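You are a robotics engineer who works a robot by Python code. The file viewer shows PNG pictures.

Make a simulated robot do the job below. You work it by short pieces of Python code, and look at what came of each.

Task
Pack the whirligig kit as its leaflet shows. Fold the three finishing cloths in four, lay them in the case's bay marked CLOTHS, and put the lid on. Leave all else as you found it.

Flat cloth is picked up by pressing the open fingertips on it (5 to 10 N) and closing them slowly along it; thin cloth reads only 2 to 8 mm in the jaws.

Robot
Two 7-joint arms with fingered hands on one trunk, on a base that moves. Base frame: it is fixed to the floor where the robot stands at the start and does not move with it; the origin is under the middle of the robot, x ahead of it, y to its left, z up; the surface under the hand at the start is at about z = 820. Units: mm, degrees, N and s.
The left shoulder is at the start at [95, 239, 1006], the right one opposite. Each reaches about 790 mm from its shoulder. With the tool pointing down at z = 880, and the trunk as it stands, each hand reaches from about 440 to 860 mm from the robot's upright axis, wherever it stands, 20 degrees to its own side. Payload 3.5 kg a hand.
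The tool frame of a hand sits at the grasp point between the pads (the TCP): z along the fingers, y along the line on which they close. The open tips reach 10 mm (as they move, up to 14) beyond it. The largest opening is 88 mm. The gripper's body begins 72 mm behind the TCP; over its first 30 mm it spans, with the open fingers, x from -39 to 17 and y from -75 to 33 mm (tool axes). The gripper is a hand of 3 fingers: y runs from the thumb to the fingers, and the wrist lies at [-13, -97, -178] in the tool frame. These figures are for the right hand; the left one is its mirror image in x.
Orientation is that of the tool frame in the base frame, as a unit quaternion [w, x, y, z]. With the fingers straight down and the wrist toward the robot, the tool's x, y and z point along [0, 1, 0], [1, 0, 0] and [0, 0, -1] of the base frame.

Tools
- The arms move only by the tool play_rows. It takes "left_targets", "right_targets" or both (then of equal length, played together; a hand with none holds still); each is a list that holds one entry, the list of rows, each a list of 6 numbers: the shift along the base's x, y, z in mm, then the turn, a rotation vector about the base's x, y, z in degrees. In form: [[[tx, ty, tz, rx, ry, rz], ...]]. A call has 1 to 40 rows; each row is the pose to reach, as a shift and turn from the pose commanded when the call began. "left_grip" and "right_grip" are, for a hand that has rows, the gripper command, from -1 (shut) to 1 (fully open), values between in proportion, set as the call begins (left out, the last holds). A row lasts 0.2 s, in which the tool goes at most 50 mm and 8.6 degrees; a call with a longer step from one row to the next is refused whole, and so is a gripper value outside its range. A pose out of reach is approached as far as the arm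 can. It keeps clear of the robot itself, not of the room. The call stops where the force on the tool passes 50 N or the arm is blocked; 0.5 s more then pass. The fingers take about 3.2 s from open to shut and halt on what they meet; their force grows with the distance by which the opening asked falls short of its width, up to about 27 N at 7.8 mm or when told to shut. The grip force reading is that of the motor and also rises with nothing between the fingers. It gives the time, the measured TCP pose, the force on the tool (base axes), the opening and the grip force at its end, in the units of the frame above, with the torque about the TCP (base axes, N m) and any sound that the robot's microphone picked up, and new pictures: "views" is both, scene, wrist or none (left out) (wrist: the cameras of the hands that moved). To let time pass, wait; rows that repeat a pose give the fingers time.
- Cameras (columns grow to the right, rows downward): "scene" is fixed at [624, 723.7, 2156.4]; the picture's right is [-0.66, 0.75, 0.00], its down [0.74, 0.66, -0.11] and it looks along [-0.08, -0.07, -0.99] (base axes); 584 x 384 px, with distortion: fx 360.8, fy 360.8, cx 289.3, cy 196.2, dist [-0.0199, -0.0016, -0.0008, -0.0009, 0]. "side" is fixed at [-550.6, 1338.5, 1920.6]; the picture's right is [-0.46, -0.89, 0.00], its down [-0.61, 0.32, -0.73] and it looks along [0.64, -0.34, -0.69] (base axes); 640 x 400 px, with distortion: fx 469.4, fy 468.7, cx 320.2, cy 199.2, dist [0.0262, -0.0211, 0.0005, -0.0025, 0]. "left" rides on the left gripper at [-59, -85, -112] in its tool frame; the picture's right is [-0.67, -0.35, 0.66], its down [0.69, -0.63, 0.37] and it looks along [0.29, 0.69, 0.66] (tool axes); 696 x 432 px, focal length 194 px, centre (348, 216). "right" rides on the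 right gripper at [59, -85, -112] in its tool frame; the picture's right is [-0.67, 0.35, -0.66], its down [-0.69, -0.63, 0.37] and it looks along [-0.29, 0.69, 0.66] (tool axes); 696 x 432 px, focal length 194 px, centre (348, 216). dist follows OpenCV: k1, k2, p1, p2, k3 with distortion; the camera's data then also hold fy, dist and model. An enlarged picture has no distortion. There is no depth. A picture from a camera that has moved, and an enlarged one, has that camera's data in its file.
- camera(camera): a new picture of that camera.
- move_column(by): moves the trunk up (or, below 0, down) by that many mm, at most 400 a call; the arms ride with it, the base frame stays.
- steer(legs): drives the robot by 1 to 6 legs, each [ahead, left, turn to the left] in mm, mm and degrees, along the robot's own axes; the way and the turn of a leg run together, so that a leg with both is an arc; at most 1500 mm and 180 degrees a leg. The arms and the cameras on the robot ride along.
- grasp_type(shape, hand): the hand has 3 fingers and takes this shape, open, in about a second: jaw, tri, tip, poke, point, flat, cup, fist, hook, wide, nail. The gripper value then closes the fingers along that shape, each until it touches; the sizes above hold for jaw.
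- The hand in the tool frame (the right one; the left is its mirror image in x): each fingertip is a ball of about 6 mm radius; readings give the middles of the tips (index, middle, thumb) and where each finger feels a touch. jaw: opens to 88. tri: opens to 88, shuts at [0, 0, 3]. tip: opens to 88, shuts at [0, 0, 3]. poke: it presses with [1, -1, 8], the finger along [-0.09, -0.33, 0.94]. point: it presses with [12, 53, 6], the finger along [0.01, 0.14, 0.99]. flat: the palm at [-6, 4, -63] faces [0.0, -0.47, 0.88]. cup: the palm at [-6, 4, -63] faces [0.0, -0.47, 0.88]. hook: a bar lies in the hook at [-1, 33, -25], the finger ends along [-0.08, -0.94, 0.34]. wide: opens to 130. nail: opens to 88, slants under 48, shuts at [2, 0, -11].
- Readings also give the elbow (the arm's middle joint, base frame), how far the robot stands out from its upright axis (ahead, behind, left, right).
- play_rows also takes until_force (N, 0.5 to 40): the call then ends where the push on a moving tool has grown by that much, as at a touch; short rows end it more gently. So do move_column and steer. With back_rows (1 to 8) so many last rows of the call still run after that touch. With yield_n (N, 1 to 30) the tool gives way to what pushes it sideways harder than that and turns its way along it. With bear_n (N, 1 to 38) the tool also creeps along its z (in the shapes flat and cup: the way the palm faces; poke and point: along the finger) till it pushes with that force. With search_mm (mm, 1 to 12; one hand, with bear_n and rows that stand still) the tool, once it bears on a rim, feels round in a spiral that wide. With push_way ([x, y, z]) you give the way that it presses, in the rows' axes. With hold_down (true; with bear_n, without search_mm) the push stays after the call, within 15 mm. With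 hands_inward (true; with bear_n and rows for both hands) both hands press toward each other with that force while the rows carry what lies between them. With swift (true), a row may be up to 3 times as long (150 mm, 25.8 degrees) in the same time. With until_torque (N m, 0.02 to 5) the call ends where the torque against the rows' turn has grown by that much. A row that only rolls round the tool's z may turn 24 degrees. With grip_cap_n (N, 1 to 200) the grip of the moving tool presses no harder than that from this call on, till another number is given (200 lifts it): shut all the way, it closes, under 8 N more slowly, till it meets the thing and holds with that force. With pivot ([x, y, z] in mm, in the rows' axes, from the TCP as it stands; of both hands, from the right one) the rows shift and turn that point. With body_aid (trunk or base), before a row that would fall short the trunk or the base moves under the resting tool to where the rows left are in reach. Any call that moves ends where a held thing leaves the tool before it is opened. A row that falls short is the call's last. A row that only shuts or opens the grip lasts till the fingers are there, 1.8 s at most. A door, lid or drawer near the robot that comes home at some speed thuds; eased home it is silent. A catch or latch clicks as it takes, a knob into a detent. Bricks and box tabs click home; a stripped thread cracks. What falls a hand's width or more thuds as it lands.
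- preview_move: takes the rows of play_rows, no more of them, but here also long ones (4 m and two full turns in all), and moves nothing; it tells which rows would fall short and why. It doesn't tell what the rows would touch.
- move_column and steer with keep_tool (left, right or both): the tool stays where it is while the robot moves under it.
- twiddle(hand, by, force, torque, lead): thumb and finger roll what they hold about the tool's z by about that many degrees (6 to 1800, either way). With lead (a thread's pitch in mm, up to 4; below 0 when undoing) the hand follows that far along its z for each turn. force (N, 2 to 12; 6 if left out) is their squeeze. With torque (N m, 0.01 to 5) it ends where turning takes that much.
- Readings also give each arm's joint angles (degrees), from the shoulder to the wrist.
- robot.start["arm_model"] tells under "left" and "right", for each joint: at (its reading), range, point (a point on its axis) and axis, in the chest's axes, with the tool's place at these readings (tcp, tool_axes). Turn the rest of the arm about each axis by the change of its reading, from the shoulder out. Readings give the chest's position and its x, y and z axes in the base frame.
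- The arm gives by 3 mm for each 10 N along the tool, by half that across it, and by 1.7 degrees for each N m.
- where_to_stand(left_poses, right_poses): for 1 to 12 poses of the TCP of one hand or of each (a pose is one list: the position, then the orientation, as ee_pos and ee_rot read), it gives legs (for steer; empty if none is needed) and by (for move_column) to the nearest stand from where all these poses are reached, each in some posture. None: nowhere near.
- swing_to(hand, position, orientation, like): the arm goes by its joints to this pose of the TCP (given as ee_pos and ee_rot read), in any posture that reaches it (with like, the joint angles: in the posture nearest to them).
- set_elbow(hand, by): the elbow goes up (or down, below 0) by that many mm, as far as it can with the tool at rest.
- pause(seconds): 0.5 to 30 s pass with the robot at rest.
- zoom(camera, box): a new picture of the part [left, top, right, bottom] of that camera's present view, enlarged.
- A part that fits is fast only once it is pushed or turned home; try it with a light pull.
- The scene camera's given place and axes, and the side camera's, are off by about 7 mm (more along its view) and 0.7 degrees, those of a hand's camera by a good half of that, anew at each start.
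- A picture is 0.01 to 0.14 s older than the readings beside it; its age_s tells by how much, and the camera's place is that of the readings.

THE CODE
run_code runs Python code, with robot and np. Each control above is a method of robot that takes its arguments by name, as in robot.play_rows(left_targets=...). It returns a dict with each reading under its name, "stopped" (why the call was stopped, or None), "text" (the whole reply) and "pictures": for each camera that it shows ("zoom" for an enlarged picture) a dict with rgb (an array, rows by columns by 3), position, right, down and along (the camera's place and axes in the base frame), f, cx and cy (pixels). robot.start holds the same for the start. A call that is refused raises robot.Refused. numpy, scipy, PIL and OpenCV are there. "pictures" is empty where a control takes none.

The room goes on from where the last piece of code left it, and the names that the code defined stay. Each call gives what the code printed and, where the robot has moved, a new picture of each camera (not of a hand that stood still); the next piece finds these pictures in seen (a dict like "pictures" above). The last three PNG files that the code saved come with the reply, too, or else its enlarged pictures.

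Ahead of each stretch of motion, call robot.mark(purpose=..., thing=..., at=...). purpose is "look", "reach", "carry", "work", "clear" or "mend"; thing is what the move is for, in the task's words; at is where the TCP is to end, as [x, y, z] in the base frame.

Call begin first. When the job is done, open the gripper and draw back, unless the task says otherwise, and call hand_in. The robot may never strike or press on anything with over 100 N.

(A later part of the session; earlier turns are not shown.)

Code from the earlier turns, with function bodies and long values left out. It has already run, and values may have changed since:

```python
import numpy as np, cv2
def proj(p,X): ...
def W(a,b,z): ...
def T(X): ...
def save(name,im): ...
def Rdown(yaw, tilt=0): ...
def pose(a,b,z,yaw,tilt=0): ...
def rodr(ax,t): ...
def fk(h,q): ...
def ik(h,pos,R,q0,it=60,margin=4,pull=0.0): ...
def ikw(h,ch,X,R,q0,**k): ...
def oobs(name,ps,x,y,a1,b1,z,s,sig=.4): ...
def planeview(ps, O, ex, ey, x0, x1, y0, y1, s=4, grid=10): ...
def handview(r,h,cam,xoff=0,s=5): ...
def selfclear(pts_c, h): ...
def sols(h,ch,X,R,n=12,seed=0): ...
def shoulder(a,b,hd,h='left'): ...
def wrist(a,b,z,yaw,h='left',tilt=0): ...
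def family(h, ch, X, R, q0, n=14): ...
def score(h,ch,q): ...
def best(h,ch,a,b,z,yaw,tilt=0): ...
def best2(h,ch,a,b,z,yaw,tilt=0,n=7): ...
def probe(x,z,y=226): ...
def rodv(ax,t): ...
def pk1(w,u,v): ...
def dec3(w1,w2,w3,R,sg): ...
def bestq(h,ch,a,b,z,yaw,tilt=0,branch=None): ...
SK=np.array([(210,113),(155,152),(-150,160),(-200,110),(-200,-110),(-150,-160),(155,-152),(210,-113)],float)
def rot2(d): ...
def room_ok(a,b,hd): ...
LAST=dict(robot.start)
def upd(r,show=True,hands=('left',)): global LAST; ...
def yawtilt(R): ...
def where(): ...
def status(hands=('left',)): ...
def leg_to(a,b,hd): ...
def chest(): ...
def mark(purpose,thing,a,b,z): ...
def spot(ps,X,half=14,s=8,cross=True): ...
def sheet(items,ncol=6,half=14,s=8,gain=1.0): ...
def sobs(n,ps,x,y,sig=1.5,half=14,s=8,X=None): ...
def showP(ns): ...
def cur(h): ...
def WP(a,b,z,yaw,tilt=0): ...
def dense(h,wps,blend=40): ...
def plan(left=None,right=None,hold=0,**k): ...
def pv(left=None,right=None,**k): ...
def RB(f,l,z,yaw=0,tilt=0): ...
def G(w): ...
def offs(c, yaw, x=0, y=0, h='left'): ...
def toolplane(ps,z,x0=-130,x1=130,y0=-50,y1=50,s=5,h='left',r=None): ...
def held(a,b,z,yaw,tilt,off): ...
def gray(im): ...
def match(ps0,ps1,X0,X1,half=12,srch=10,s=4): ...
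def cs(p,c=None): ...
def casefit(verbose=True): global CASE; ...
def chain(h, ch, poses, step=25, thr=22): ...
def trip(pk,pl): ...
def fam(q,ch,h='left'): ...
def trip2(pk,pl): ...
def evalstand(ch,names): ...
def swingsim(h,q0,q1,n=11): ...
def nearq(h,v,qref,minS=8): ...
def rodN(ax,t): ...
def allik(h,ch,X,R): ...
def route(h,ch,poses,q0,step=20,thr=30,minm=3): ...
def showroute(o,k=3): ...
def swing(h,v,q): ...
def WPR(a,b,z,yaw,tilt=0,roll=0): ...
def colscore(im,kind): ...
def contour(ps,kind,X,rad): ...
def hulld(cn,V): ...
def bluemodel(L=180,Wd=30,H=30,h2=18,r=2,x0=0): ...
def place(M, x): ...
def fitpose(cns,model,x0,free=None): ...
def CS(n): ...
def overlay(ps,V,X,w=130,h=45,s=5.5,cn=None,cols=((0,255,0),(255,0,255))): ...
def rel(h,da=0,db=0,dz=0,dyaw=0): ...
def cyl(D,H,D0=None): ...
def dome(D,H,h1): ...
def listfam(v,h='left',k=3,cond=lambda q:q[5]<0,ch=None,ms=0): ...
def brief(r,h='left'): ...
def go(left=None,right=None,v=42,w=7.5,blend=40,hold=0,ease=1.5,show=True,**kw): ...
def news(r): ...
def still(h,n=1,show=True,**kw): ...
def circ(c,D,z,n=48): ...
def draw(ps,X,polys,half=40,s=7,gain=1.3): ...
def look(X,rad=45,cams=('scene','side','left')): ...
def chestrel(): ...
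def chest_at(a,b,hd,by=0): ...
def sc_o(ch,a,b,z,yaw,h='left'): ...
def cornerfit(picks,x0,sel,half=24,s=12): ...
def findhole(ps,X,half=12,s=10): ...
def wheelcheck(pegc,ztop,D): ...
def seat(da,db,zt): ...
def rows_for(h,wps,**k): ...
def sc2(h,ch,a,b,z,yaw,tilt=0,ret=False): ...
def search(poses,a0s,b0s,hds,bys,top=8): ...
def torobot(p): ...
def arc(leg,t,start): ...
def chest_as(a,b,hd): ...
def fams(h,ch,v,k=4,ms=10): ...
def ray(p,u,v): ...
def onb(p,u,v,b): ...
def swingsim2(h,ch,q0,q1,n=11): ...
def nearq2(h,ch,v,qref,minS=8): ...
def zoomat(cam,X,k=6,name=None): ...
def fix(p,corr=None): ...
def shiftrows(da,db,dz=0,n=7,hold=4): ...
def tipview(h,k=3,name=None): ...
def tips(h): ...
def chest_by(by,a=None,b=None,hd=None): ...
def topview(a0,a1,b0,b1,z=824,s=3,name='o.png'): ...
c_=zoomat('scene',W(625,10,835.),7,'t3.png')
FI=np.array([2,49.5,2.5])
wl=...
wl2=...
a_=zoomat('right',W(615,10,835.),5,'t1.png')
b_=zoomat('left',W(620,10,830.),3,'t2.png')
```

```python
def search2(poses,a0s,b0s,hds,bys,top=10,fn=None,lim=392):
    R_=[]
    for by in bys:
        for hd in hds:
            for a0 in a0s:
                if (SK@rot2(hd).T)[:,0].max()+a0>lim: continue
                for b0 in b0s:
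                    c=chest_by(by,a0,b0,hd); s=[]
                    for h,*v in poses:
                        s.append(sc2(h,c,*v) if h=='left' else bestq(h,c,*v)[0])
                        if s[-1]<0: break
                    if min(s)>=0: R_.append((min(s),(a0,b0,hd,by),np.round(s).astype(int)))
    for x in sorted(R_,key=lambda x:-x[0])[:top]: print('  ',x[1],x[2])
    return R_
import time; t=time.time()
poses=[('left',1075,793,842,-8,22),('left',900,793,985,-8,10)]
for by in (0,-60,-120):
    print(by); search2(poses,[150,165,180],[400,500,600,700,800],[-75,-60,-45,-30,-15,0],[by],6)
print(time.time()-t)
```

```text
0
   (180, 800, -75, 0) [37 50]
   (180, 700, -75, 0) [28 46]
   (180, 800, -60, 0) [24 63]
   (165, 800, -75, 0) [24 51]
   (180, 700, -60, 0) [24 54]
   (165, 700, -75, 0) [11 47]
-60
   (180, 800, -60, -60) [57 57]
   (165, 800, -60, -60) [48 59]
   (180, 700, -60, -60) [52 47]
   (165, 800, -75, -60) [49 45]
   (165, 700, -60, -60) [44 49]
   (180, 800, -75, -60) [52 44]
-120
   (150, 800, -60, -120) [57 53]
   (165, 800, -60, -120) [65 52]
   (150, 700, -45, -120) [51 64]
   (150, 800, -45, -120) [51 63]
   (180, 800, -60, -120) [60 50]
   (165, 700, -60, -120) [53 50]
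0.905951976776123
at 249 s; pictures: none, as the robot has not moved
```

```python
poses=[('left',1090,793,842,-8,22),('left',900,793,985,-8,10)]
for by in (-60,-90,-120,-150):
    R_=search2(poses,[150,165,175],[350,400,450,500,550,600,650,700],[-60,-50,-40,-30,-20,-10],[by],0)
    print(by,[(x[1],x[2].tolist()) for x in sorted([x for x in R_ if x[0]>=30],key=lambda x:x[1][1]+2*abs(x[1][2]))[:4]])
poses=[('left',772,92,829,-35),('right',778,-138,829,35),('left',500,85,840,-42),('right',500,-130,840,42),('left',680,85,855,-20,-20),('right',680,-130,855,20,-20),('right',650,-150,829,85),('left',650,-20,829,-85)]
for by in (0,-30,-60,-90,-120):
    print(by); search2(poses,[100,120,140,160,175],[80,110,140,170],[-25,-15,-5,5],[by],3)
```

```text
-60 [((175, 650, -60, -60), [32, 46]), ((165, 700, -60, -60), [31, 49]), ((175, 700, -60, -60), [40, 47])]
-90 [((175, 600, -60, -90), [30, 42]), ((165, 650, -50, -90), [35, 53]), ((165, 650, -60, -90), [35, 44]), ((175, 650, -60, -90), [42, 43])]
-120 [((165, 600, -50, -120), [37, 48]), ((165, 600, -60, -120), [30, 46]), ((175, 600, -60, -120), [38, 47]), ((150, 650, -50, -120), [36, 52])]
-150 [((165, 550, -50, -150), [30, 49]), ((150, 600, -40, -150), [35, 56]), ((150, 600, -50, -150), [34, 52]), ((165, 600, -50, -150), [43, 52])]
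0
   (160, 80, -5, 0) [54 38 37 38 55 67 68 46]
   (160, 110, -5, 0) [49 35 43 41 50 70 64 40]
   (140, 80, -5, 0) [44 18 43 45 53 64 56 43]
-30
   (140, 140, -5, -30) [48 39 43 37 47 72 65 38]
   (140, 110, -5, -30) [53 42 36 33 53 71 70 44]
   (160, 140, -5, -30) [50 53 38 30 49 73 76 41]
-60
   (120, 170, -5, -60) [46 39 46 37 45 70 64 35]
   (120, 140, -5, -60) [51 44 37 32 51 70 70 42]
   (100, 110, -5, -60) [50 31 36 35 54 69 63 46]
-90
   (100, 170, -5, -90) [49 42 41 33 48 66 67 39]
   (100, 140, -5, -90) [54 47 32 27 54 66 72 45]
   (120, 170, -5, -90) [52 56 35 25 50 65 77 41]
-120
   (100, 170, -5, -120) [55 57 32 24 52 60 78 44]
   (120, 170, -5, -120) [57 61 26 23 53 60 76 46]
   (100, 140, -5, -120) [60 61 23 18 58 61 80 50]
at 249 s; pictures: none, as the robot has not moved
```

```python
def route2(h,ch,poses,q0,step=20,thr=30,minm=3):
    poses=[tuple(p)+(0,)*(5-len(p)) for p in poses]; return route(h,ch,poses,q0,step,thr,minm)
c=chest_by(-120)
q0=np.array(LAST['left_joint angles'])
Q,S,E=allik('left',c,W(560,150,900.),Rdown(-70)); i=np.linalg.norm(Q-q0,axis=1).argmin(); print(Q[i].round(),T(E[i]).round())
o=route2('left',c,[(560,150,900,-70,0),(633,-38,870,-83,-5),(633,-38,833,-83,-5),(625,20,950,-75,0),(640,250,1050,-40,0),(620,520,1050,0,5),(470,740,1040,35,10)],Q[i]); showroute(o,6)
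c2=chest_by(-120,165,620,-50)
o2=route2('left',c2,[(790,800,1040,-8,10),(900,793,985,-8,10),(1000,793,890,-8,18),(1090,793,842,-8,22)],o[-1][1]); showroute(o2,4)
Q,S,E=allik('right',c,W(520,-150,965.),Rdown(35)); i=np.linalg.norm(Q-LAST['right_joint angles'],axis=1).argmin(); print(Q[i].round(),T(E[i]).round())
```

```text
[ 76.  52. -49. 130.  93. -85.  51.] [ 537.  523. 1005.]
   [560. 150. 900. -70.   0.] [ 76.  52. -49. 130.  93. -85.  51.] [ 537.  523. 1005.]
   [604.  37. 882. -78.  -3.] [ 86.  31. -57. 101.  94. -84.  36.] [ 568.  404. 1003.]
   [632. -28. 852. -82.  -4.] [ 83.  13. -48.  79.  88. -89.  22.] [546. 320. 963.]
   [626.  39. 958. -72.   0.] [  85.   26.  -39.   99.   97. -103.   44.] [566. 382. 995.]
   [ 634.  154. 1008.  -55.    0.] [  82.   43.  -31.  115.  108. -115.   66.] [ 560.  474. 1020.]
   [ 638.  271. 1050.  -37.    0.] [  79.   64.  -22.  122.  119. -118.   78.] [ 518.  570. 1062.]
   [ 629.  395. 1050.  -18.    3.] [  54.   78.    5.  128.  121. -120.   82.] [ 433.  648. 1051.]
   [ 620.  520. 1050.    0.    5.] [  33.   70.   34.  126.  125. -143.   90.] [390. 660. 990.]
   [ 551.  622. 1045.   16.    7.] [  -3.   70.   67.  129.  119. -132.   82.] [268. 692. 993.]
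   [ 482.  723. 1041.   32.   10.] [ -23.   61.   85.  125.  109. -122.   71.] [174. 682. 989.]
   [ 470.  740. 1040.   35.   10.] [ -25.   59.   87.  124.  107. -120.   70.] [163. 679. 989.]
  lowest elbow 960
   [ 790.  800. 1040.   -8.   10.] [ -27.   58.   88.  125.  108. -121.   70.] [525. 966. 988.]
   [ 863.  795. 1003.   -8.   10.] [ -15.   60.   74.  113.   93. -112.   59.] [561. 937. 966.]
   [933. 793. 953.  -8.  13.] [ -7.  59.  62. 100.  77. -95.  44.] [582. 910. 943.]
   [1000.  793.  890.   -8.   18.] [  1.  57.  52.  85.  63. -72.  29.] [596. 883. 922.]
   [1072.  793.  852.   -8.   21.] [ 13.  62.  41.  60.  60. -52.  13.] [637. 843. 937.]
   [1090.  793.  842.   -8.   22.] [ 18.  64.  38.  52.  62. -47.   7.] [651. 829. 946.]
  lowest elbow 922
[ 23.  87.  14. 132. 119. -84.  32.] [ 230. -380. 1053.]
at 249 s; pictures: none, as the robot has not moved
```

```python
c=chest_by(-70)
Q,S,E=allik('left',c,W(560,150,900.),Rdown(-70)); i=np.linalg.norm(Q-q0,axis=1).argmin(); print(Q[i].round(),T(E[i]).round())
BAY=(168,700,-58)
def stand2stand(p,frm,to):  # a table pose at stand frm -> the table pose that it has after driving to stand to
    v=rot2(to[2]-frm[2])@(np.array(p[:2])-frm[:2]); return (to[0]+v[0],to[1]+v[1],p[2],p[3]+to[2]-frm[2])+tuple(p[4:])
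pre=stand2stand((770,790,1040,-20,10),BAY,where()); print(np.round(pre))
o=route2('left',c,[(560,150,900,-70,0),(633,-38,870,-83,-5),(633,-38,833,-83,-5),(625,20,950,-75,0),(640,250,1040,-40,0),(590,520,1045,0,5),pre],Q[i]); showroute(o,6)
c2=chest_by(-70,*BAY)
o2=route2('left',c2,[(770,790,1040,-20,10),(900,793,985,-8,10),(1000,793,890,-5,18),(1090,793,842,-5,22)],o[-1][1]); showroute(o2,4)
Q,S,E=allik('right',c,W(520,-150,965.),Rdown(35)); i=np.linalg.norm(Q-LAST['right_joint angles'],axis=1).argmin(); print(Q[i].round(),T(E[i]).round())
leg=leg_to(*BAY); print(leg)
for t in np.linspace(0,1,6):
    c_,h=arc(leg,t,where()); print(c_.round(),round(h),'front',round((SK@rot2(h).T)[:,0].max()+c_[0]),np.round(stand2stand(pre,where(),(*c_,h))[:2]),np.round(stand2stand((520,-150,965,35),where(),(*c_,h))[:2]))
```

```text
[ 64.  48. -52. 122.  84. -79.  41.] [ 498.  525. 1024.]
[ 437.  704. 1040.   31.   10.]
   [560. 150. 900. -70.   0.] [ 64.  48. -52. 122.  84. -79.  41.] [ 498.  525. 1024.]
   [604.  37. 882. -78.  -3.] [ 76.  27. -59.  93.  88. -77.  26.] [ 532.  403. 1031.]
   [632. -28. 852. -82.  -4.] [ 73.   6. -45.  67.  81. -84.   9.] [502. 309. 994.]
   [626.  39. 958. -72.   0.] [ 72.  20. -38.  93.  88. -99.  34.] [ 522.  378. 1009.]
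   [ 634.  154. 1002.  -55.    0.] [  67.   35.  -29.  112.   96. -112.   56.] [ 518.  467. 1018.]
   [ 636.  271. 1040.  -37.    0.] [  61.   52.  -18.  122.  106. -120.   72.] [ 488.  553. 1041.]
   [ 613.  395. 1043.  -18.    3.] [  40.   68.    3.  131.  108. -117.   78.] [ 400.  643. 1049.]
   [ 590.  520. 1045.    0.    5.] [  18.   64.   33.  132.  109. -129.   79.] [ 325.  665. 1009.]
   [ 506.  620. 1042.   17.    8.] [ -14.   60.   63.  137.  106. -120.   75.] [ 193.  681. 1012.]
   [ 437.  704. 1040.   31.   10.] [ -31.   50.   79.  135.  100. -111.   66.] [ 104.  656. 1012.]
  lowest elbow 994
   [ 770.  790. 1040.  -20.   10.] [ -31.   50.   79.  135.  100. -111.   66.] [ 525. 1020. 1012.]
   [ 844.  792. 1009.  -13.   10.] [ -23.   53.   67.  122.   84. -106.   63.] [557. 993. 997.]
   [917. 793. 969.  -8.  11.] [-15.  54.  56. 108.  69. -95.  57.] [582. 966. 986.]
   [983. 793. 906.  -6.  17.] [ -8.  53.  46.  92.  51. -72.  47.] [593. 938. 966.]
   [1054.  793.  861.   -5.   20.] [  3.  57.  37.  68.  44. -51.  36.] [628. 898. 971.]
   [1090.  793.  842.   -5.   22.] [ 12.  60.  30.  51.  44. -38.  26.] [652. 866. 985.]
  lowest elbow 963
[ 24.  78.  -0. 129. 107. -82.  28.] [ 218. -370. 1066.]
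[-256.2866425958367, 477.0397749122236, -51.3]
[131. 178.] -7 front 352 [437. 704.] [ 520. -150.]
[100. 281.] -17 front 334 [495. 745.] [ 425. -110.]
[ 88. 389.] -27 front 327 [560. 774.] [338. -54.]
[ 96. 497.] -37 front 332 [628. 792.] [263.  16.]
[123. 602.] -48 front 348 [699. 797.] [202.  99.]
[168. 700.] -58 front 379 [770. 790.] [156. 191.]
at 249 s; pictures: none, as the robot has not moved
```

```python
mark('reach','beige finishing cloth',633,-38,834)
r=robot.move_column(by=-70,keep_tool='both'); upd(r,True,['left','right']); news(r); print(r['trunk travel left (down, up)'],T(r['chest position']))
wl=[WP(615,10,885,-80,-3),WP(633.4,-38,862,-83.4,-5),WP(633.4,-38,845,-83.4,-5)]
pv(wl,None,v=26)
r=go(wl,None,v=26,left_grip=G(36))
print(tips('left'))
a_=zoomat('right',W(630,-30,835.),5,'t1.png'); save('t2.png',tipview('left',2)['rgb'])
```

```text
t 250.5 stopped: None base [130.5 177.7  -6.7] chest z 1131.7
  left [559.1 149.3 900.8] yaw/tilt/roll (np.float64(-69.9), 0.2, 0.3) F [ 1.1 -0.7 -0.4] w 82.3 gf 0.0 q [ 62  46 -51 120  84 -80  39] elbow [ 486.  523. 1022.]
  right [ 518.7 -151.7  966.2] yaw/tilt/roll (np.float64(35.0), -0.0, 0.1) F [-0.7 -0.8  0.1] w 39.5 gf 0.1 q [ 24  77  -3 127 108 -82  27] elbow [ 211. -365. 1069.]
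[-209.0, 245.0] [ 149.1  170.7 1131.7]
11 rows: every row is in reach
t 253.2 stopped: None base [130.5 177.7  -6.7] chest z 1131.7
  left [634.3 -37.8 844.2] yaw/tilt/roll (np.float64(-83.5), -5.2, -0.1) F [ 0.6 -0.7 -2.1] w 35.0 gf 0.1 q [ 79   6 -56  57  91 -74   2] elbow [ 500.  299. 1032.]
[[631.4 -62.6 838.9]
 [645.7 -59.6 839.1]
 [631.5 -14.1 843.2]]
at 253 s; pictures: scene, left, side, t1.png, t2.png
```

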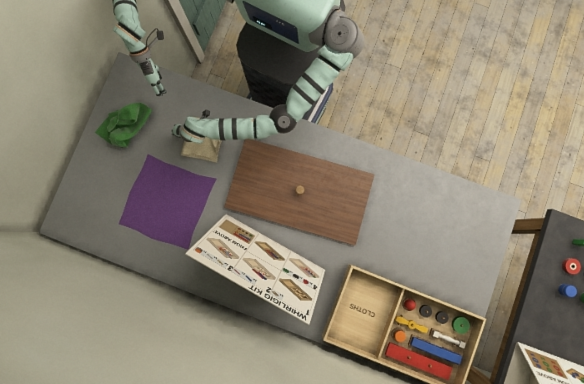

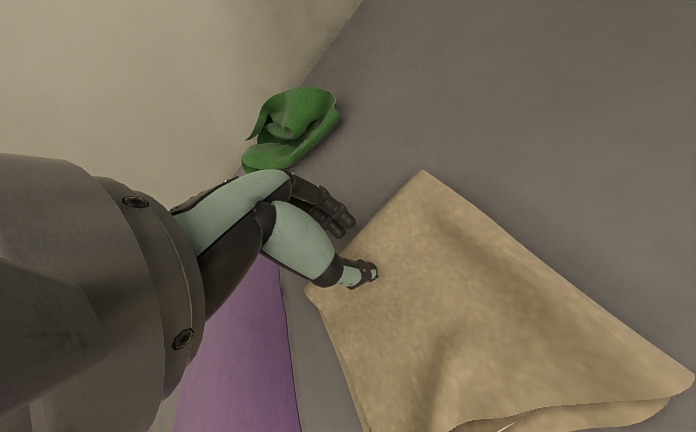

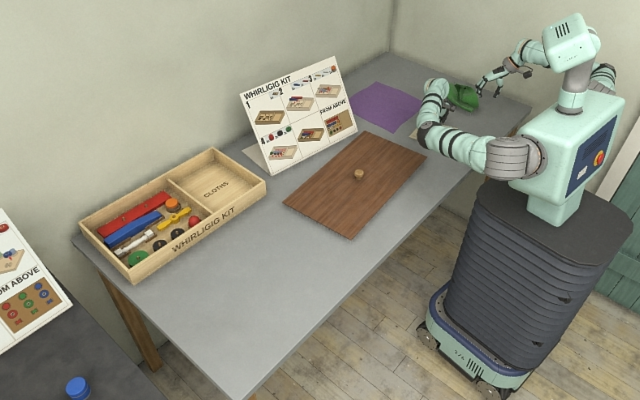

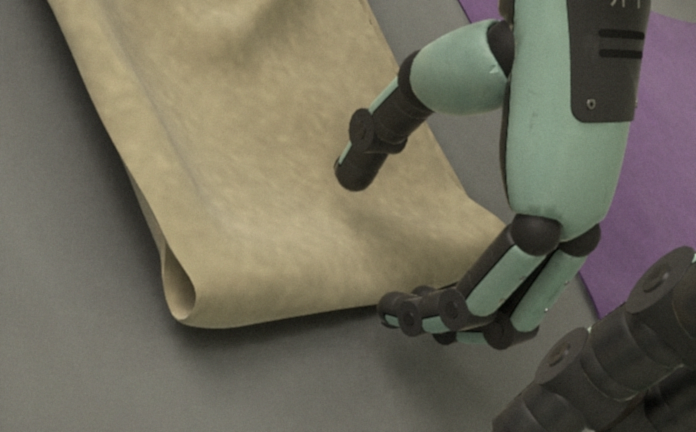

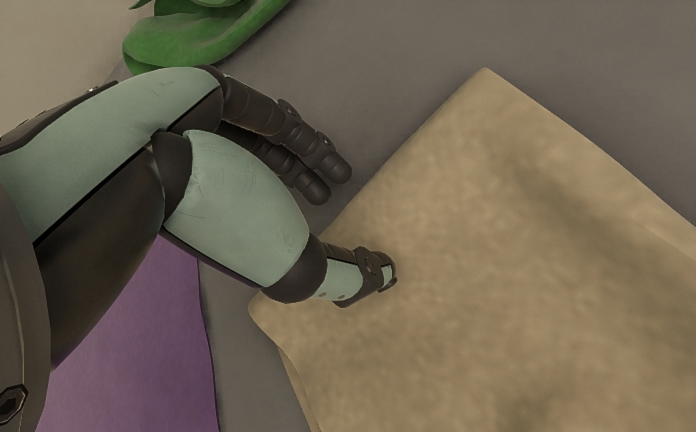

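```python
mark('work','beige finishing cloth',634,-38,832)
r=robot.play_rows(left_targets=shiftrows(0,0,-8,n=2,hold=3),bear_n=6); upd(r,True,['left']); print(tips('left'))
r=still('left',9,left_grip=-1,bear_n=6,grip_cap_n=13); print(r['left_fingertips'])
a_=zoomat('right',W(630,-10,835.),5,'t1.png'); save('t2.png',tipview('left',2)['rgb'])
```

```text
t 254.4 stopped: None base [130.5 177.7  -6.7] chest z 1131.7
  left [634.4 -38.2 831.8] yaw/tilt/roll (np.float64(-83.5), -4.8, -0.2) F [ 1.4 -1.3  6.5] w 35.0 gf 0.1 q [ 78   5 -56  56  90 -72   0] elbow [ 498.  298. 1025.]
[[632.5 -61.  827.8]
 [645.8 -60.1 826.8]
 [631.9 -12.9 831. ]]
t 258.3 stopped: None base [130.5 177.7  -6.7] chest z 1131.7
  left [633.7 -38.1 832.4] yaw/tilt/roll (np.float64(-83.6), -5.2, -0.1) F [-0.7 -0.9  4.8] w 0.0 gf 13.0 q [ 78   5 -56  56  90 -72   0] elbow [ 497.  297. 1026.]
[[-4.3, 0.5, 3.3], [8.9, 2.0, 4.4], [0.2, -11.5, 3.2]]
at 258 s; pictures: scene, left, side, t1.png, t2.png
```

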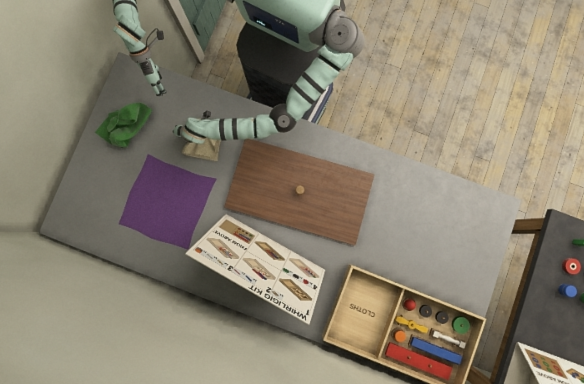

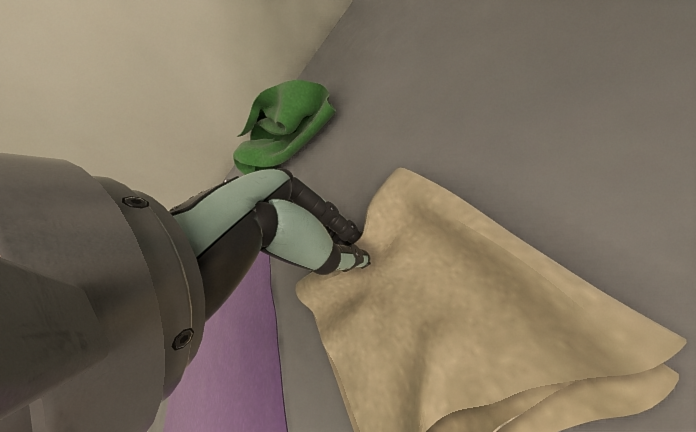

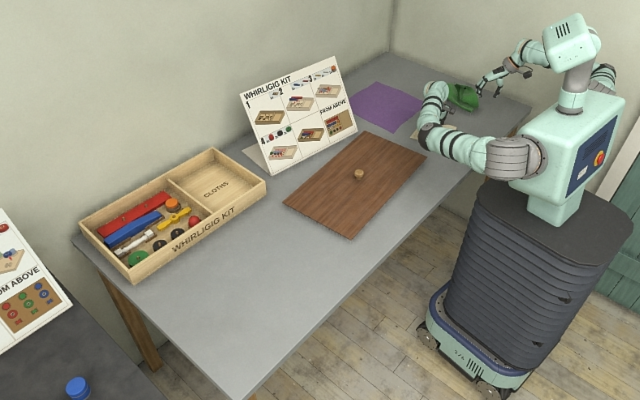

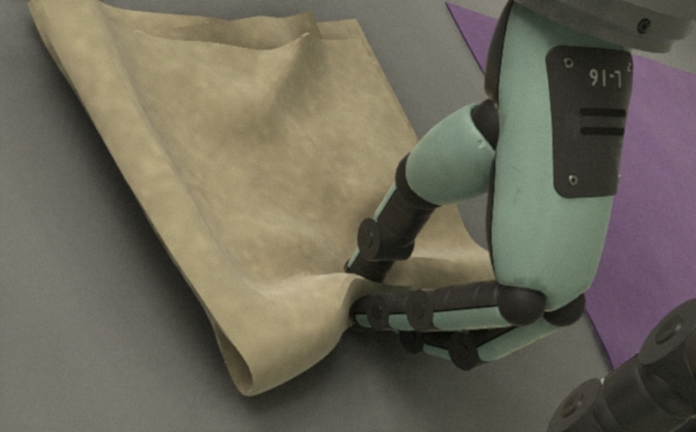

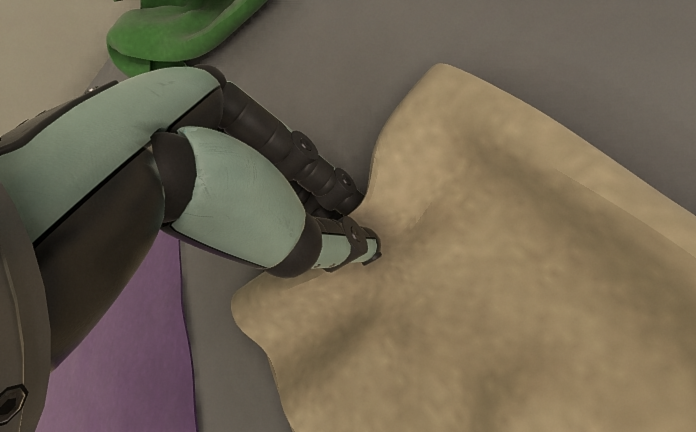

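```python
mark('carry','beige finishing cloth',437,704,1040)
r=go([WP(632,-18,885,-83,-3),WP(627,40,975,-78,0),WP(630,80,1000,-70,0)],None,v=26)
a_=zoomat('right',W(628,70,930.),3,'t1.png'); save('t2.png',tipview('left',1.5)['rgb']); zoomat('side',W(628,70,930.),5,'t3.png');
```

```text
t 260.7 stopped: None base [130.5 177.7  -6.7] chest z 1131.6
  left [630.1  80.  997.5] yaw/tilt/roll (np.float64(-69.8), 0.3, 0.0) F [-0.  -2.  -0.1] w 0.0 gf 13.9 q [ 81  36 -50  97  98 -85  35] elbow [ 531.  441. 1090.]
at 263 s; pictures: scene, left, side, t1.png, t2.png, t3.png
```

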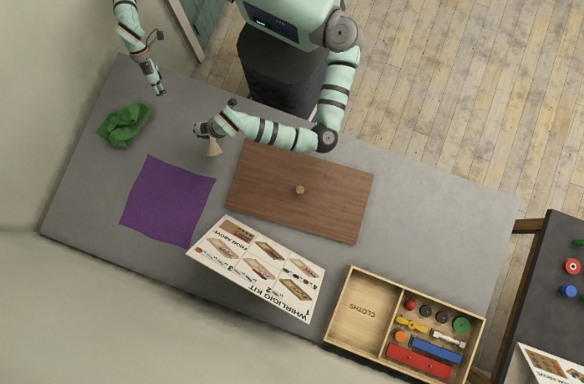

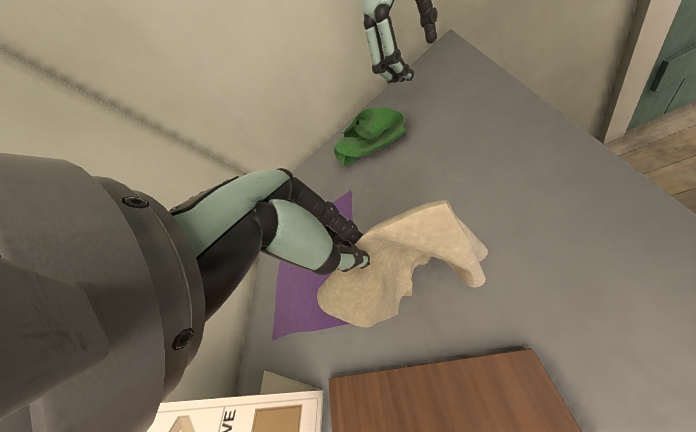

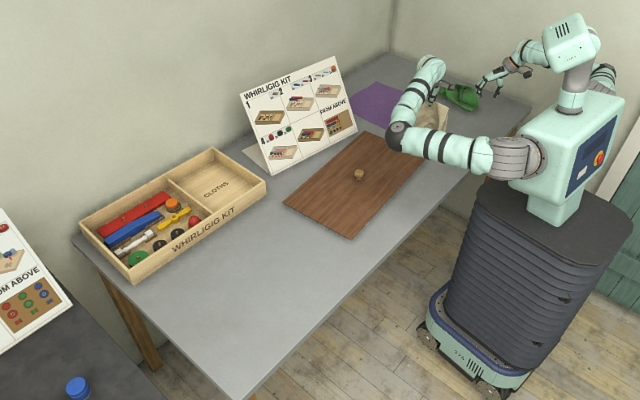

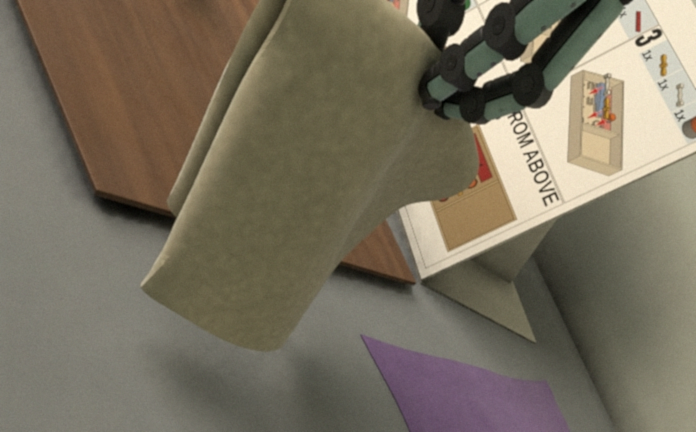

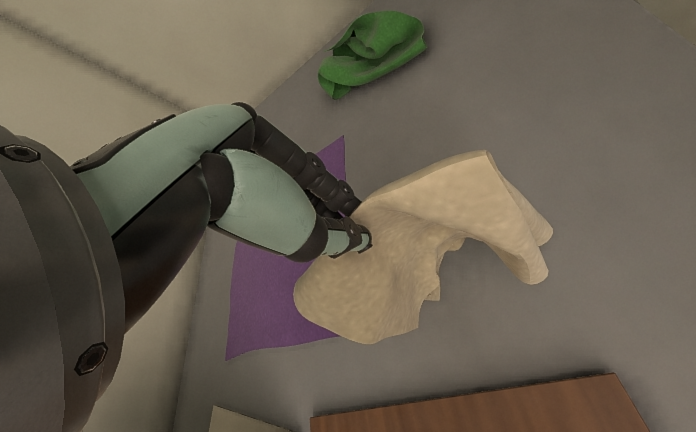

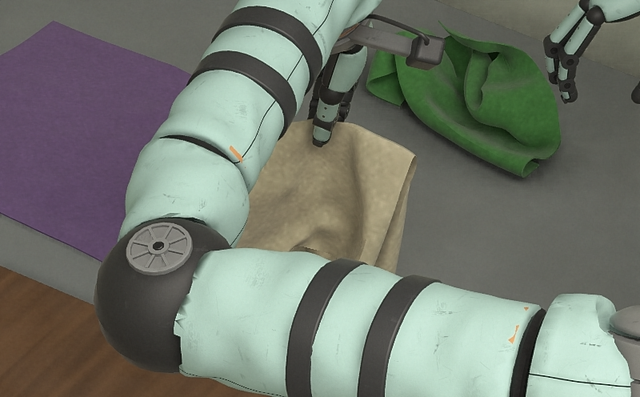

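```python
wl=[WP(640,250,1040,-40,0),WP(590,520,1048,0,5),WP(*pre)]
pv(wl,None,v=36)
mark('carry','beige finishing cloth',770,790,1040)
r=go(wl,None,v=36)
r=robot.steer(legs=[leg_to(BAY[0]+4,BAY[1]+8,BAY[2])]); upd(r,True,['left','right']); news(r)
save('t2.png',tipview('left',1.5)['rgb']); X=cur('left')[0]; zoomat('side',X-[0,0,70],4,'t3.png');
```

```text
21 rows: every row is in reach
t 269.0 stopped: None base [130.5 177.7  -6.7] chest z 1131.1
  left [ 437.5  704.3 1040.7] yaw/tilt/roll (np.float64(31.3), 9.9, -0.0) F [-0.5 -0.9 -1.6] w 0.0 gf 13.2 q [ -26   51   76  135  101 -119   70] elbow [119. 664. 997.]
t 272.4 stopped: None base [168.5 696.1 -57. ] chest z 1131.0
  left [ 771.2  797.5 1040.7] yaw/tilt/roll (np.float64(-18.9), 9.9, 0.1) F [ 0.  -1.  -0.7] w 0.0 gf 12.9 q [ -26   51   75  135  101 -119   70] elbow [ 537. 1018.  997.]
  right [166.7 188.  964.5] yaw/tilt/roll (np.float64(-15.2), -0.1, 0.1) F [ 0.3  0.6 -0.5] w 39.5 gf 0.0 q [ 25  77  -4 126 108 -82  27] elbow [-194.  288. 1068.]
at 274 s; pictures: scene, right, left, side, t2.png, t3.png
```

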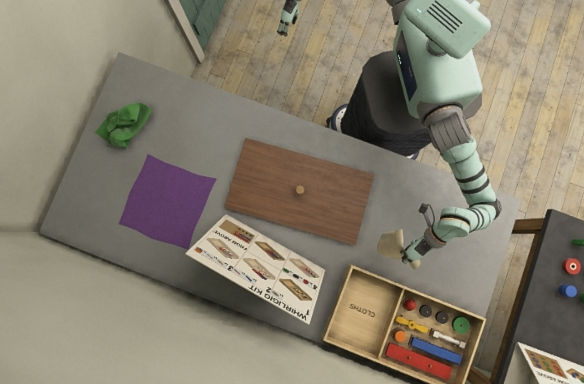

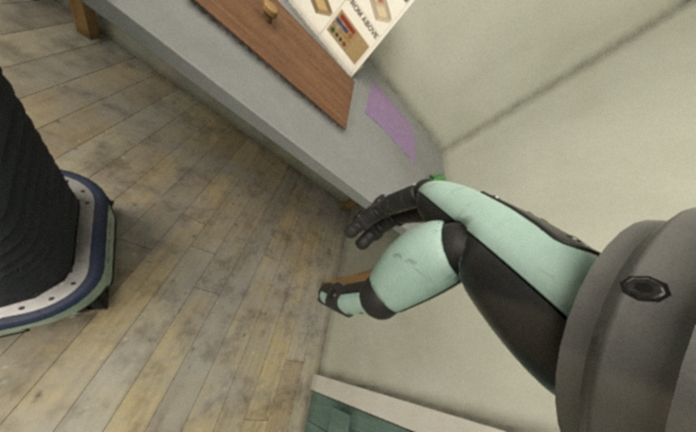

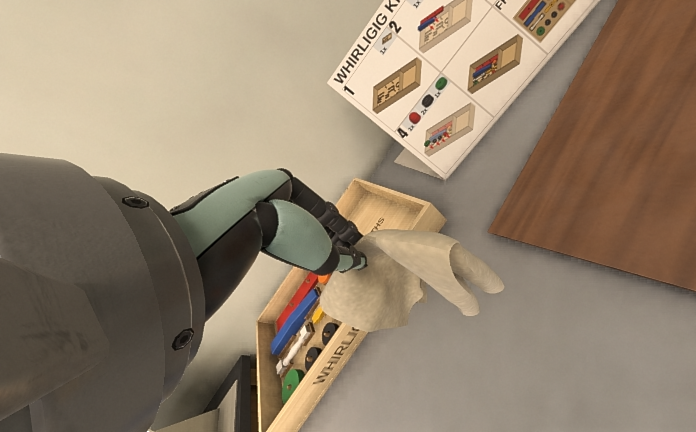

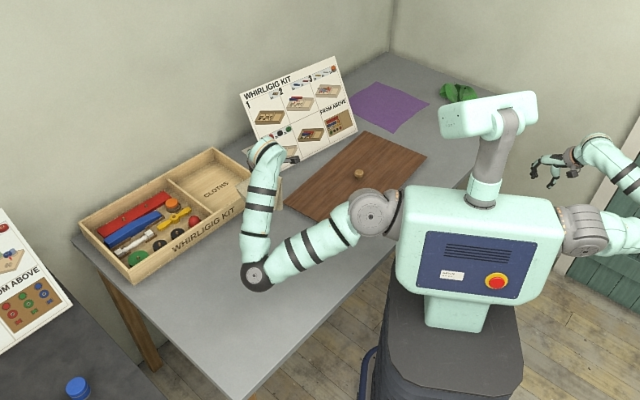

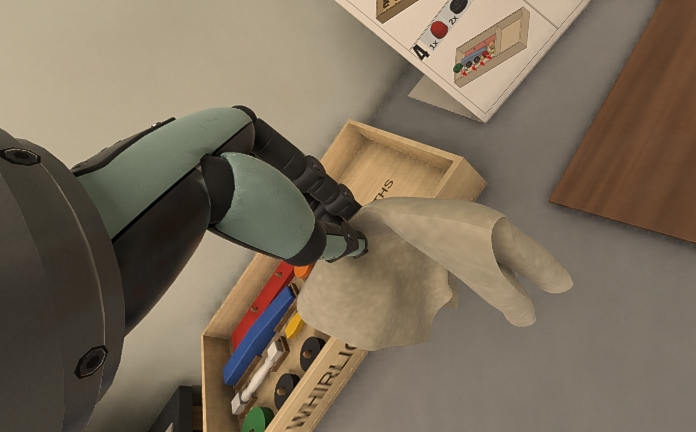

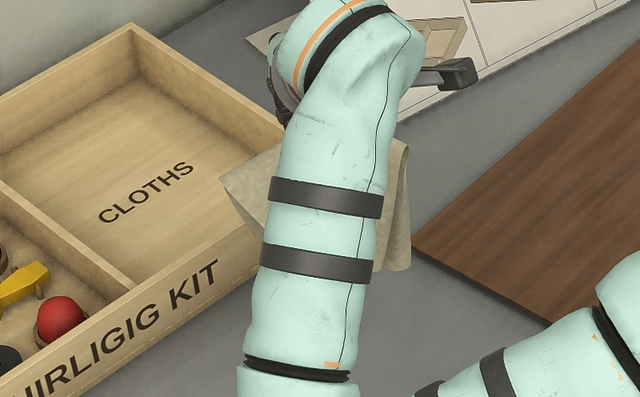

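```python
wl=[WP(835,793,992,-8,6),WP(900,793,965,-3,4),WP(965,793,918,-2,6),WP(1020,793,878,-1,10),WP(1075,793,848,-1,13)]
o2=route2('left',chest(),[(771,797,1040,-19,10),(835,793,992,-8,6),(900,793,965,-3,4),(965,793,918,-2,6),(1020,793,878,-1,10),(1075,793,848,-1,13)],LAST['left_joint angles']); showroute(o2,5)
pv(wl,None,v=22,blend=30);
```

```text
[ 771.  797. 1040.  -19.   10.] [ -27.   51.   75.  135.   99. -115.   69.] [ 532. 1022. 1004.]
   [857. 793. 983.  -6.   5.] [ -15.   54.   57.  118.   81. -115.   71.] [575. 978. 984.]
   [949. 793. 930.  -2.   6.] [ -4.  57.  45.  94.  64. -96.  58.] [608. 940. 981.]
   [1038.  793.  868.   -1.   11.] [  8.  59.  33.  67.  48. -67.  43.] [638. 894. 983.]
   [1075.  793.  848.   -1.   13.] [ 17.  61.  26.  50.  46. -54.  34.] [659. 863. 997.]
  lowest elbow 979
18 rows: every row is in reach
at 274 s; pictures: scene, side
```

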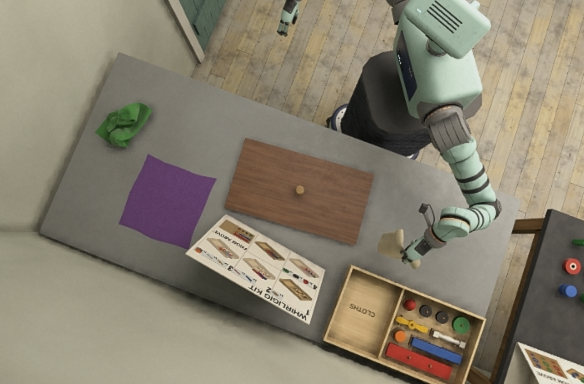

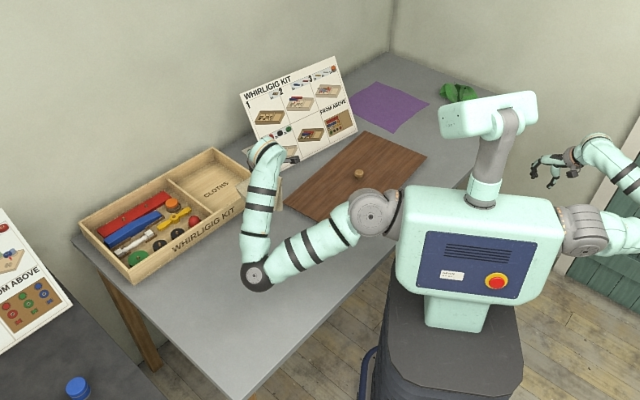

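```python
mark('carry','beige finishing cloth',1075,793,848)
r=go(wl,None,v=22,blend=30)
topview(860,1160,670,920,832,3); save('t2.png',tipview('left',1.3)['rgb']); zoomat('side',W(1010,793,840.),5,'t3.png');
```

```text
t 278.6 stopped: None base [168.3 696.  -57. ] chest z 1130.1
  left [1074.3  795.   847.7] yaw/tilt/roll (np.float64(-1.1), 12.9, -0.1) F [-0.2 -1.2  0.5] w 0.0 gf 12.6 q [ 16  60  31  52  45 -56  33] elbow [657. 864. 989.]
at 279 s; pictures: scene, left, side, o.png, t2.png, t3.png
```

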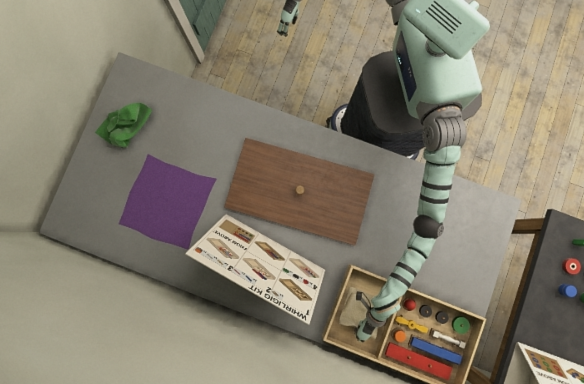

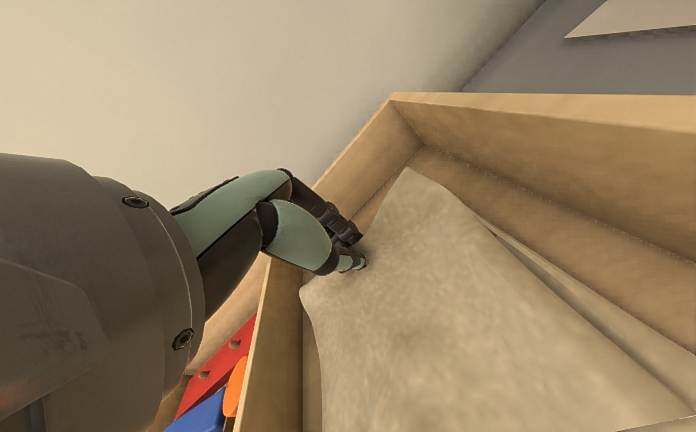

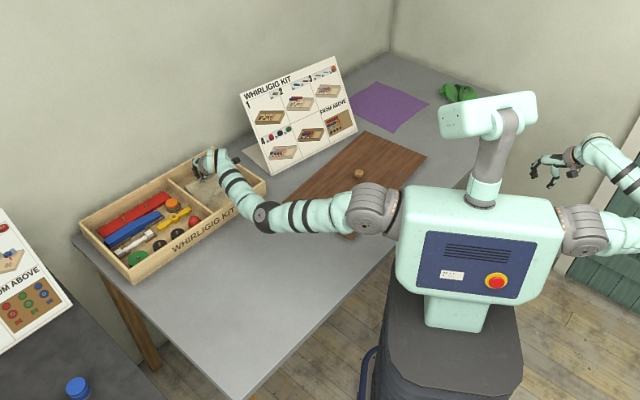

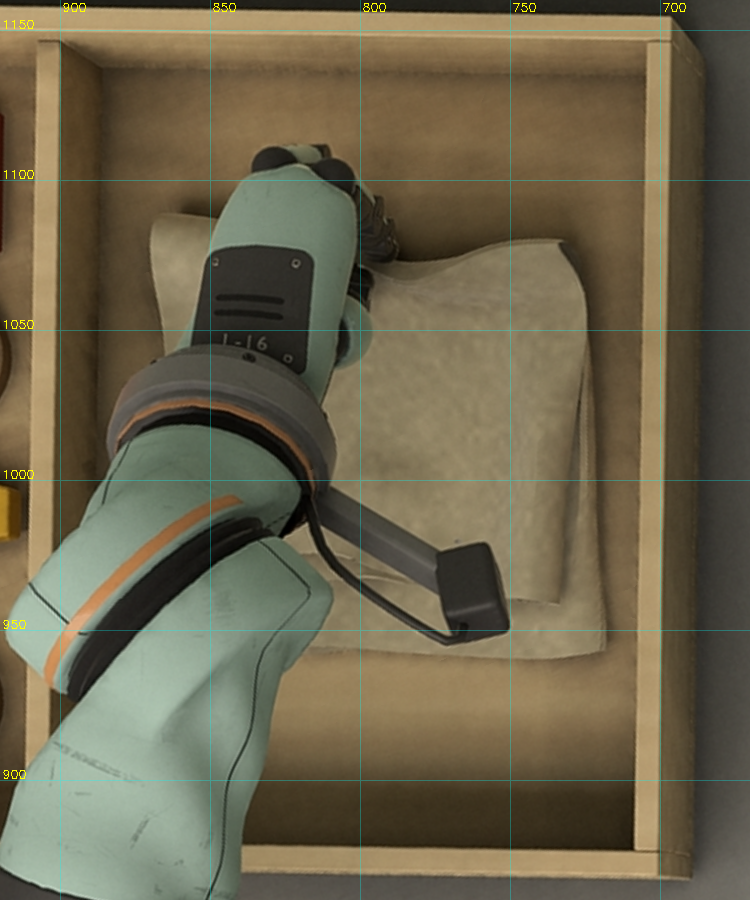

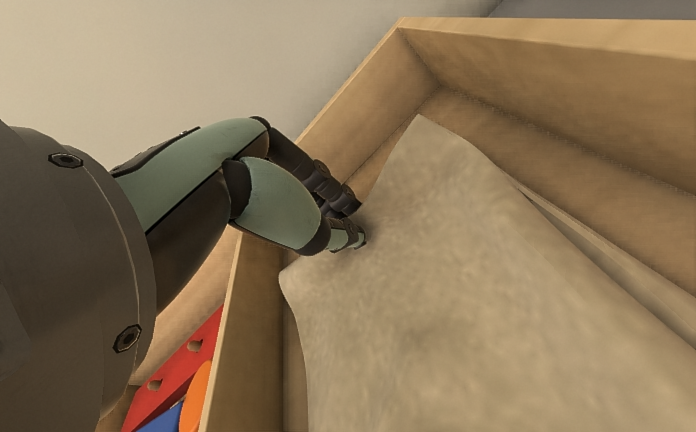

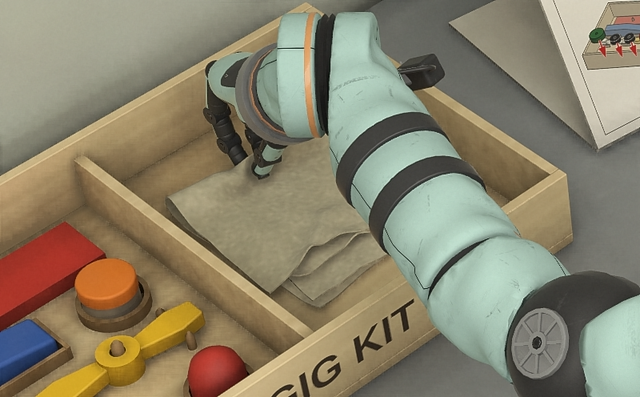

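```python
PUR=(125,165,-5)
tp=stand2stand((690,230,950,-38,0),PUR,where()); print(np.round(tp))
mark('clear','beige finishing cloth',*tp[:3])
still('left',5,left_grip=G(30))
wl=[WP(1074,795,880,-1,13),WP(1035,800,945,-6,10),WP(860,730,990,-35,4),WP(700,520,985,-65,0),WP(*tp)]
o2=route2('left',chest(),[(1074,795,848,-1,13),(1035,800,945,-6,10),(860,730,990,-35,4),(700,520,985,-65,0),tp],LAST['left_joint angles']); showroute(o2,8)
pv(wl,None,v=42)
r=go(wl,None,v=42)
topview(860,1160,670,920,832,3); zoomat('side',W(1010,793,840.),5,'t3.png');
```

```text
[567. 291. 950. -90.   0.]
t 280.5 stopped: None base [168.4 695.9 -57. ] chest z 1130.0
  left [1074.8  795.   846.8] yaw/tilt/roll (np.float64(-1.1), 12.9, -0.1) F [ 0.5 -0.8 -0.7] w 29.7 gf 0.1 q [ 16  60  31  52  45 -56  33] elbow [657. 864. 989.]
   [1074.  795.  848.   -1.   13.] [ 17.  59.  31.  51.  44. -56.  32.] [657. 860. 989.]
   [977. 777. 960. -16.   8.] [  1.  60.  47.  86.  70. -91.  39.] [629. 924. 993.]
   [835. 698. 989. -40.   3.] [  -3.   56.   50.  115.   96. -114.   48.] [610. 935. 976.]
   [737. 568. 986. -58.   1.] [  16.   53.   29.  126.  103. -127.   61.] [641. 854. 958.]
   [649. 432. 972. -75.   0.] [  37.   42.    3.  122.   96. -130.   64.] [643. 730. 945.]
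   [567. 291. 950. -90.   0.] [  53.   26.  -15.  102.   80. -116.   47.] [602. 615. 954.]
   [567. 291. 950. -90.   0.] [  53.   26.  -15.  102.   80. -116.   47.] [602. 615. 954.]
  lowest elbow 944
22 rows: every row is in reach
t 286.1 stopped: None base [168.4 695.9 -57. ] chest z 1131.4
  left [567.8 290.5 951.2] yaw/tilt/roll (np.float64(-89.9), -0.0, -0.2) F [-0.6 -0.3 -0.7] w 29.7 gf 0.0 q [ 60  42 -31 103  84 -98  51] elbow [ 657.  641. 1013.]
at 286 s; pictures: scene, left, side, o.png, t3.png
```

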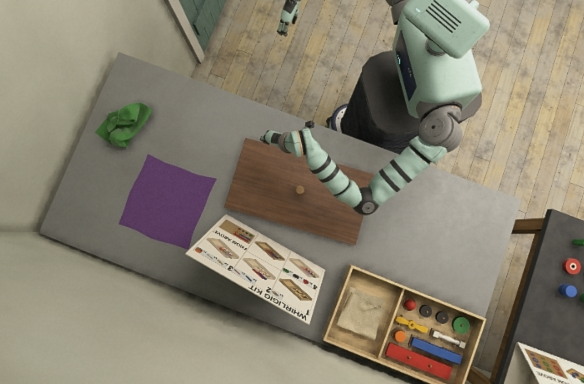

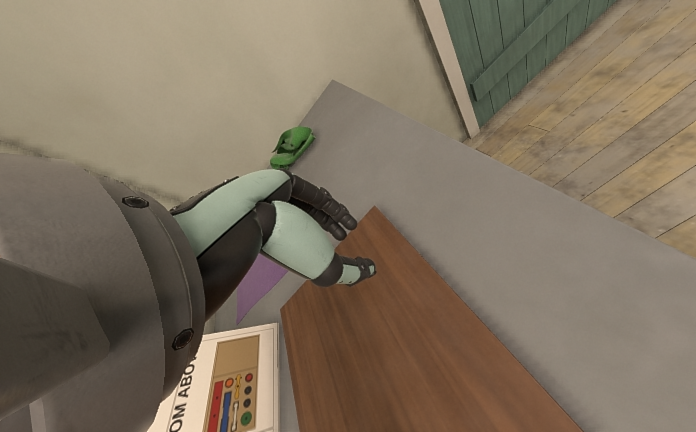

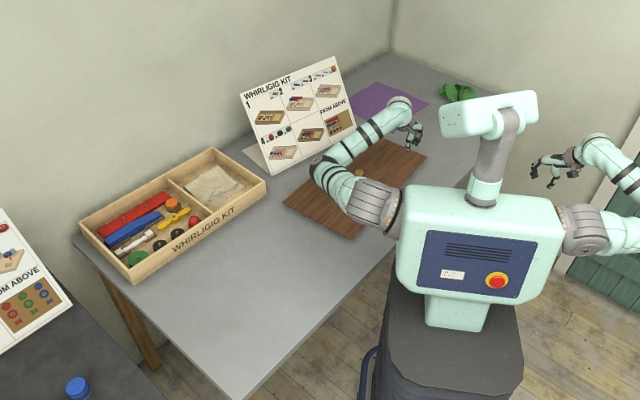

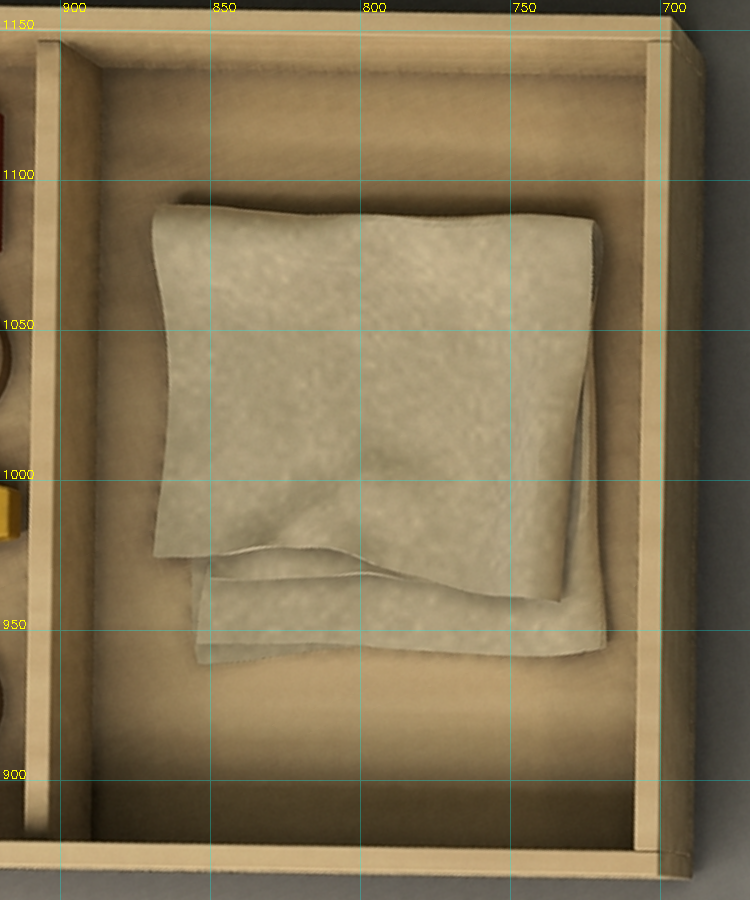

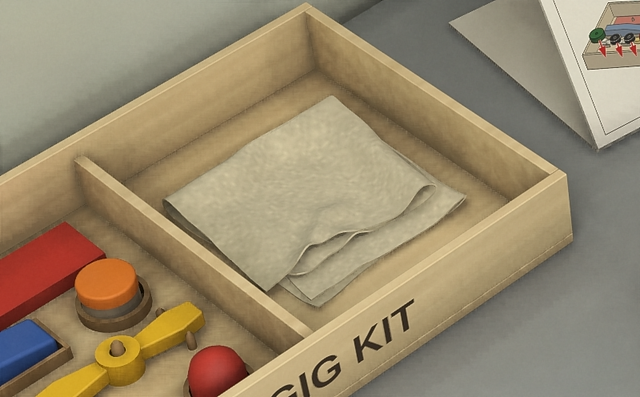

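```python
s_=zoomat('side',W(965,800,838.),9,'t1.png'); c_=zoomat('scene',W(975,800,838.),8,'t2.png'); l_=zoomat('left',W(990,800,838.),6,'t3.png')
for nm,X in [('top corner',(974,868,835.)),('bottom corner',(939,854,830.)),('top tube',(960,733,838.))]: print(nm,proj(s_,W(*X)),proj(c_,W(*X)))
```

```text
top corner [156.8 288.6] [431.9 244.6]
bottom corner [251.  323.3] [425.3 157.6]
top tube [461.6 113.3] [163.7 108.1]
at 286 s; pictures: t1.png, t2.png, t3.png
```

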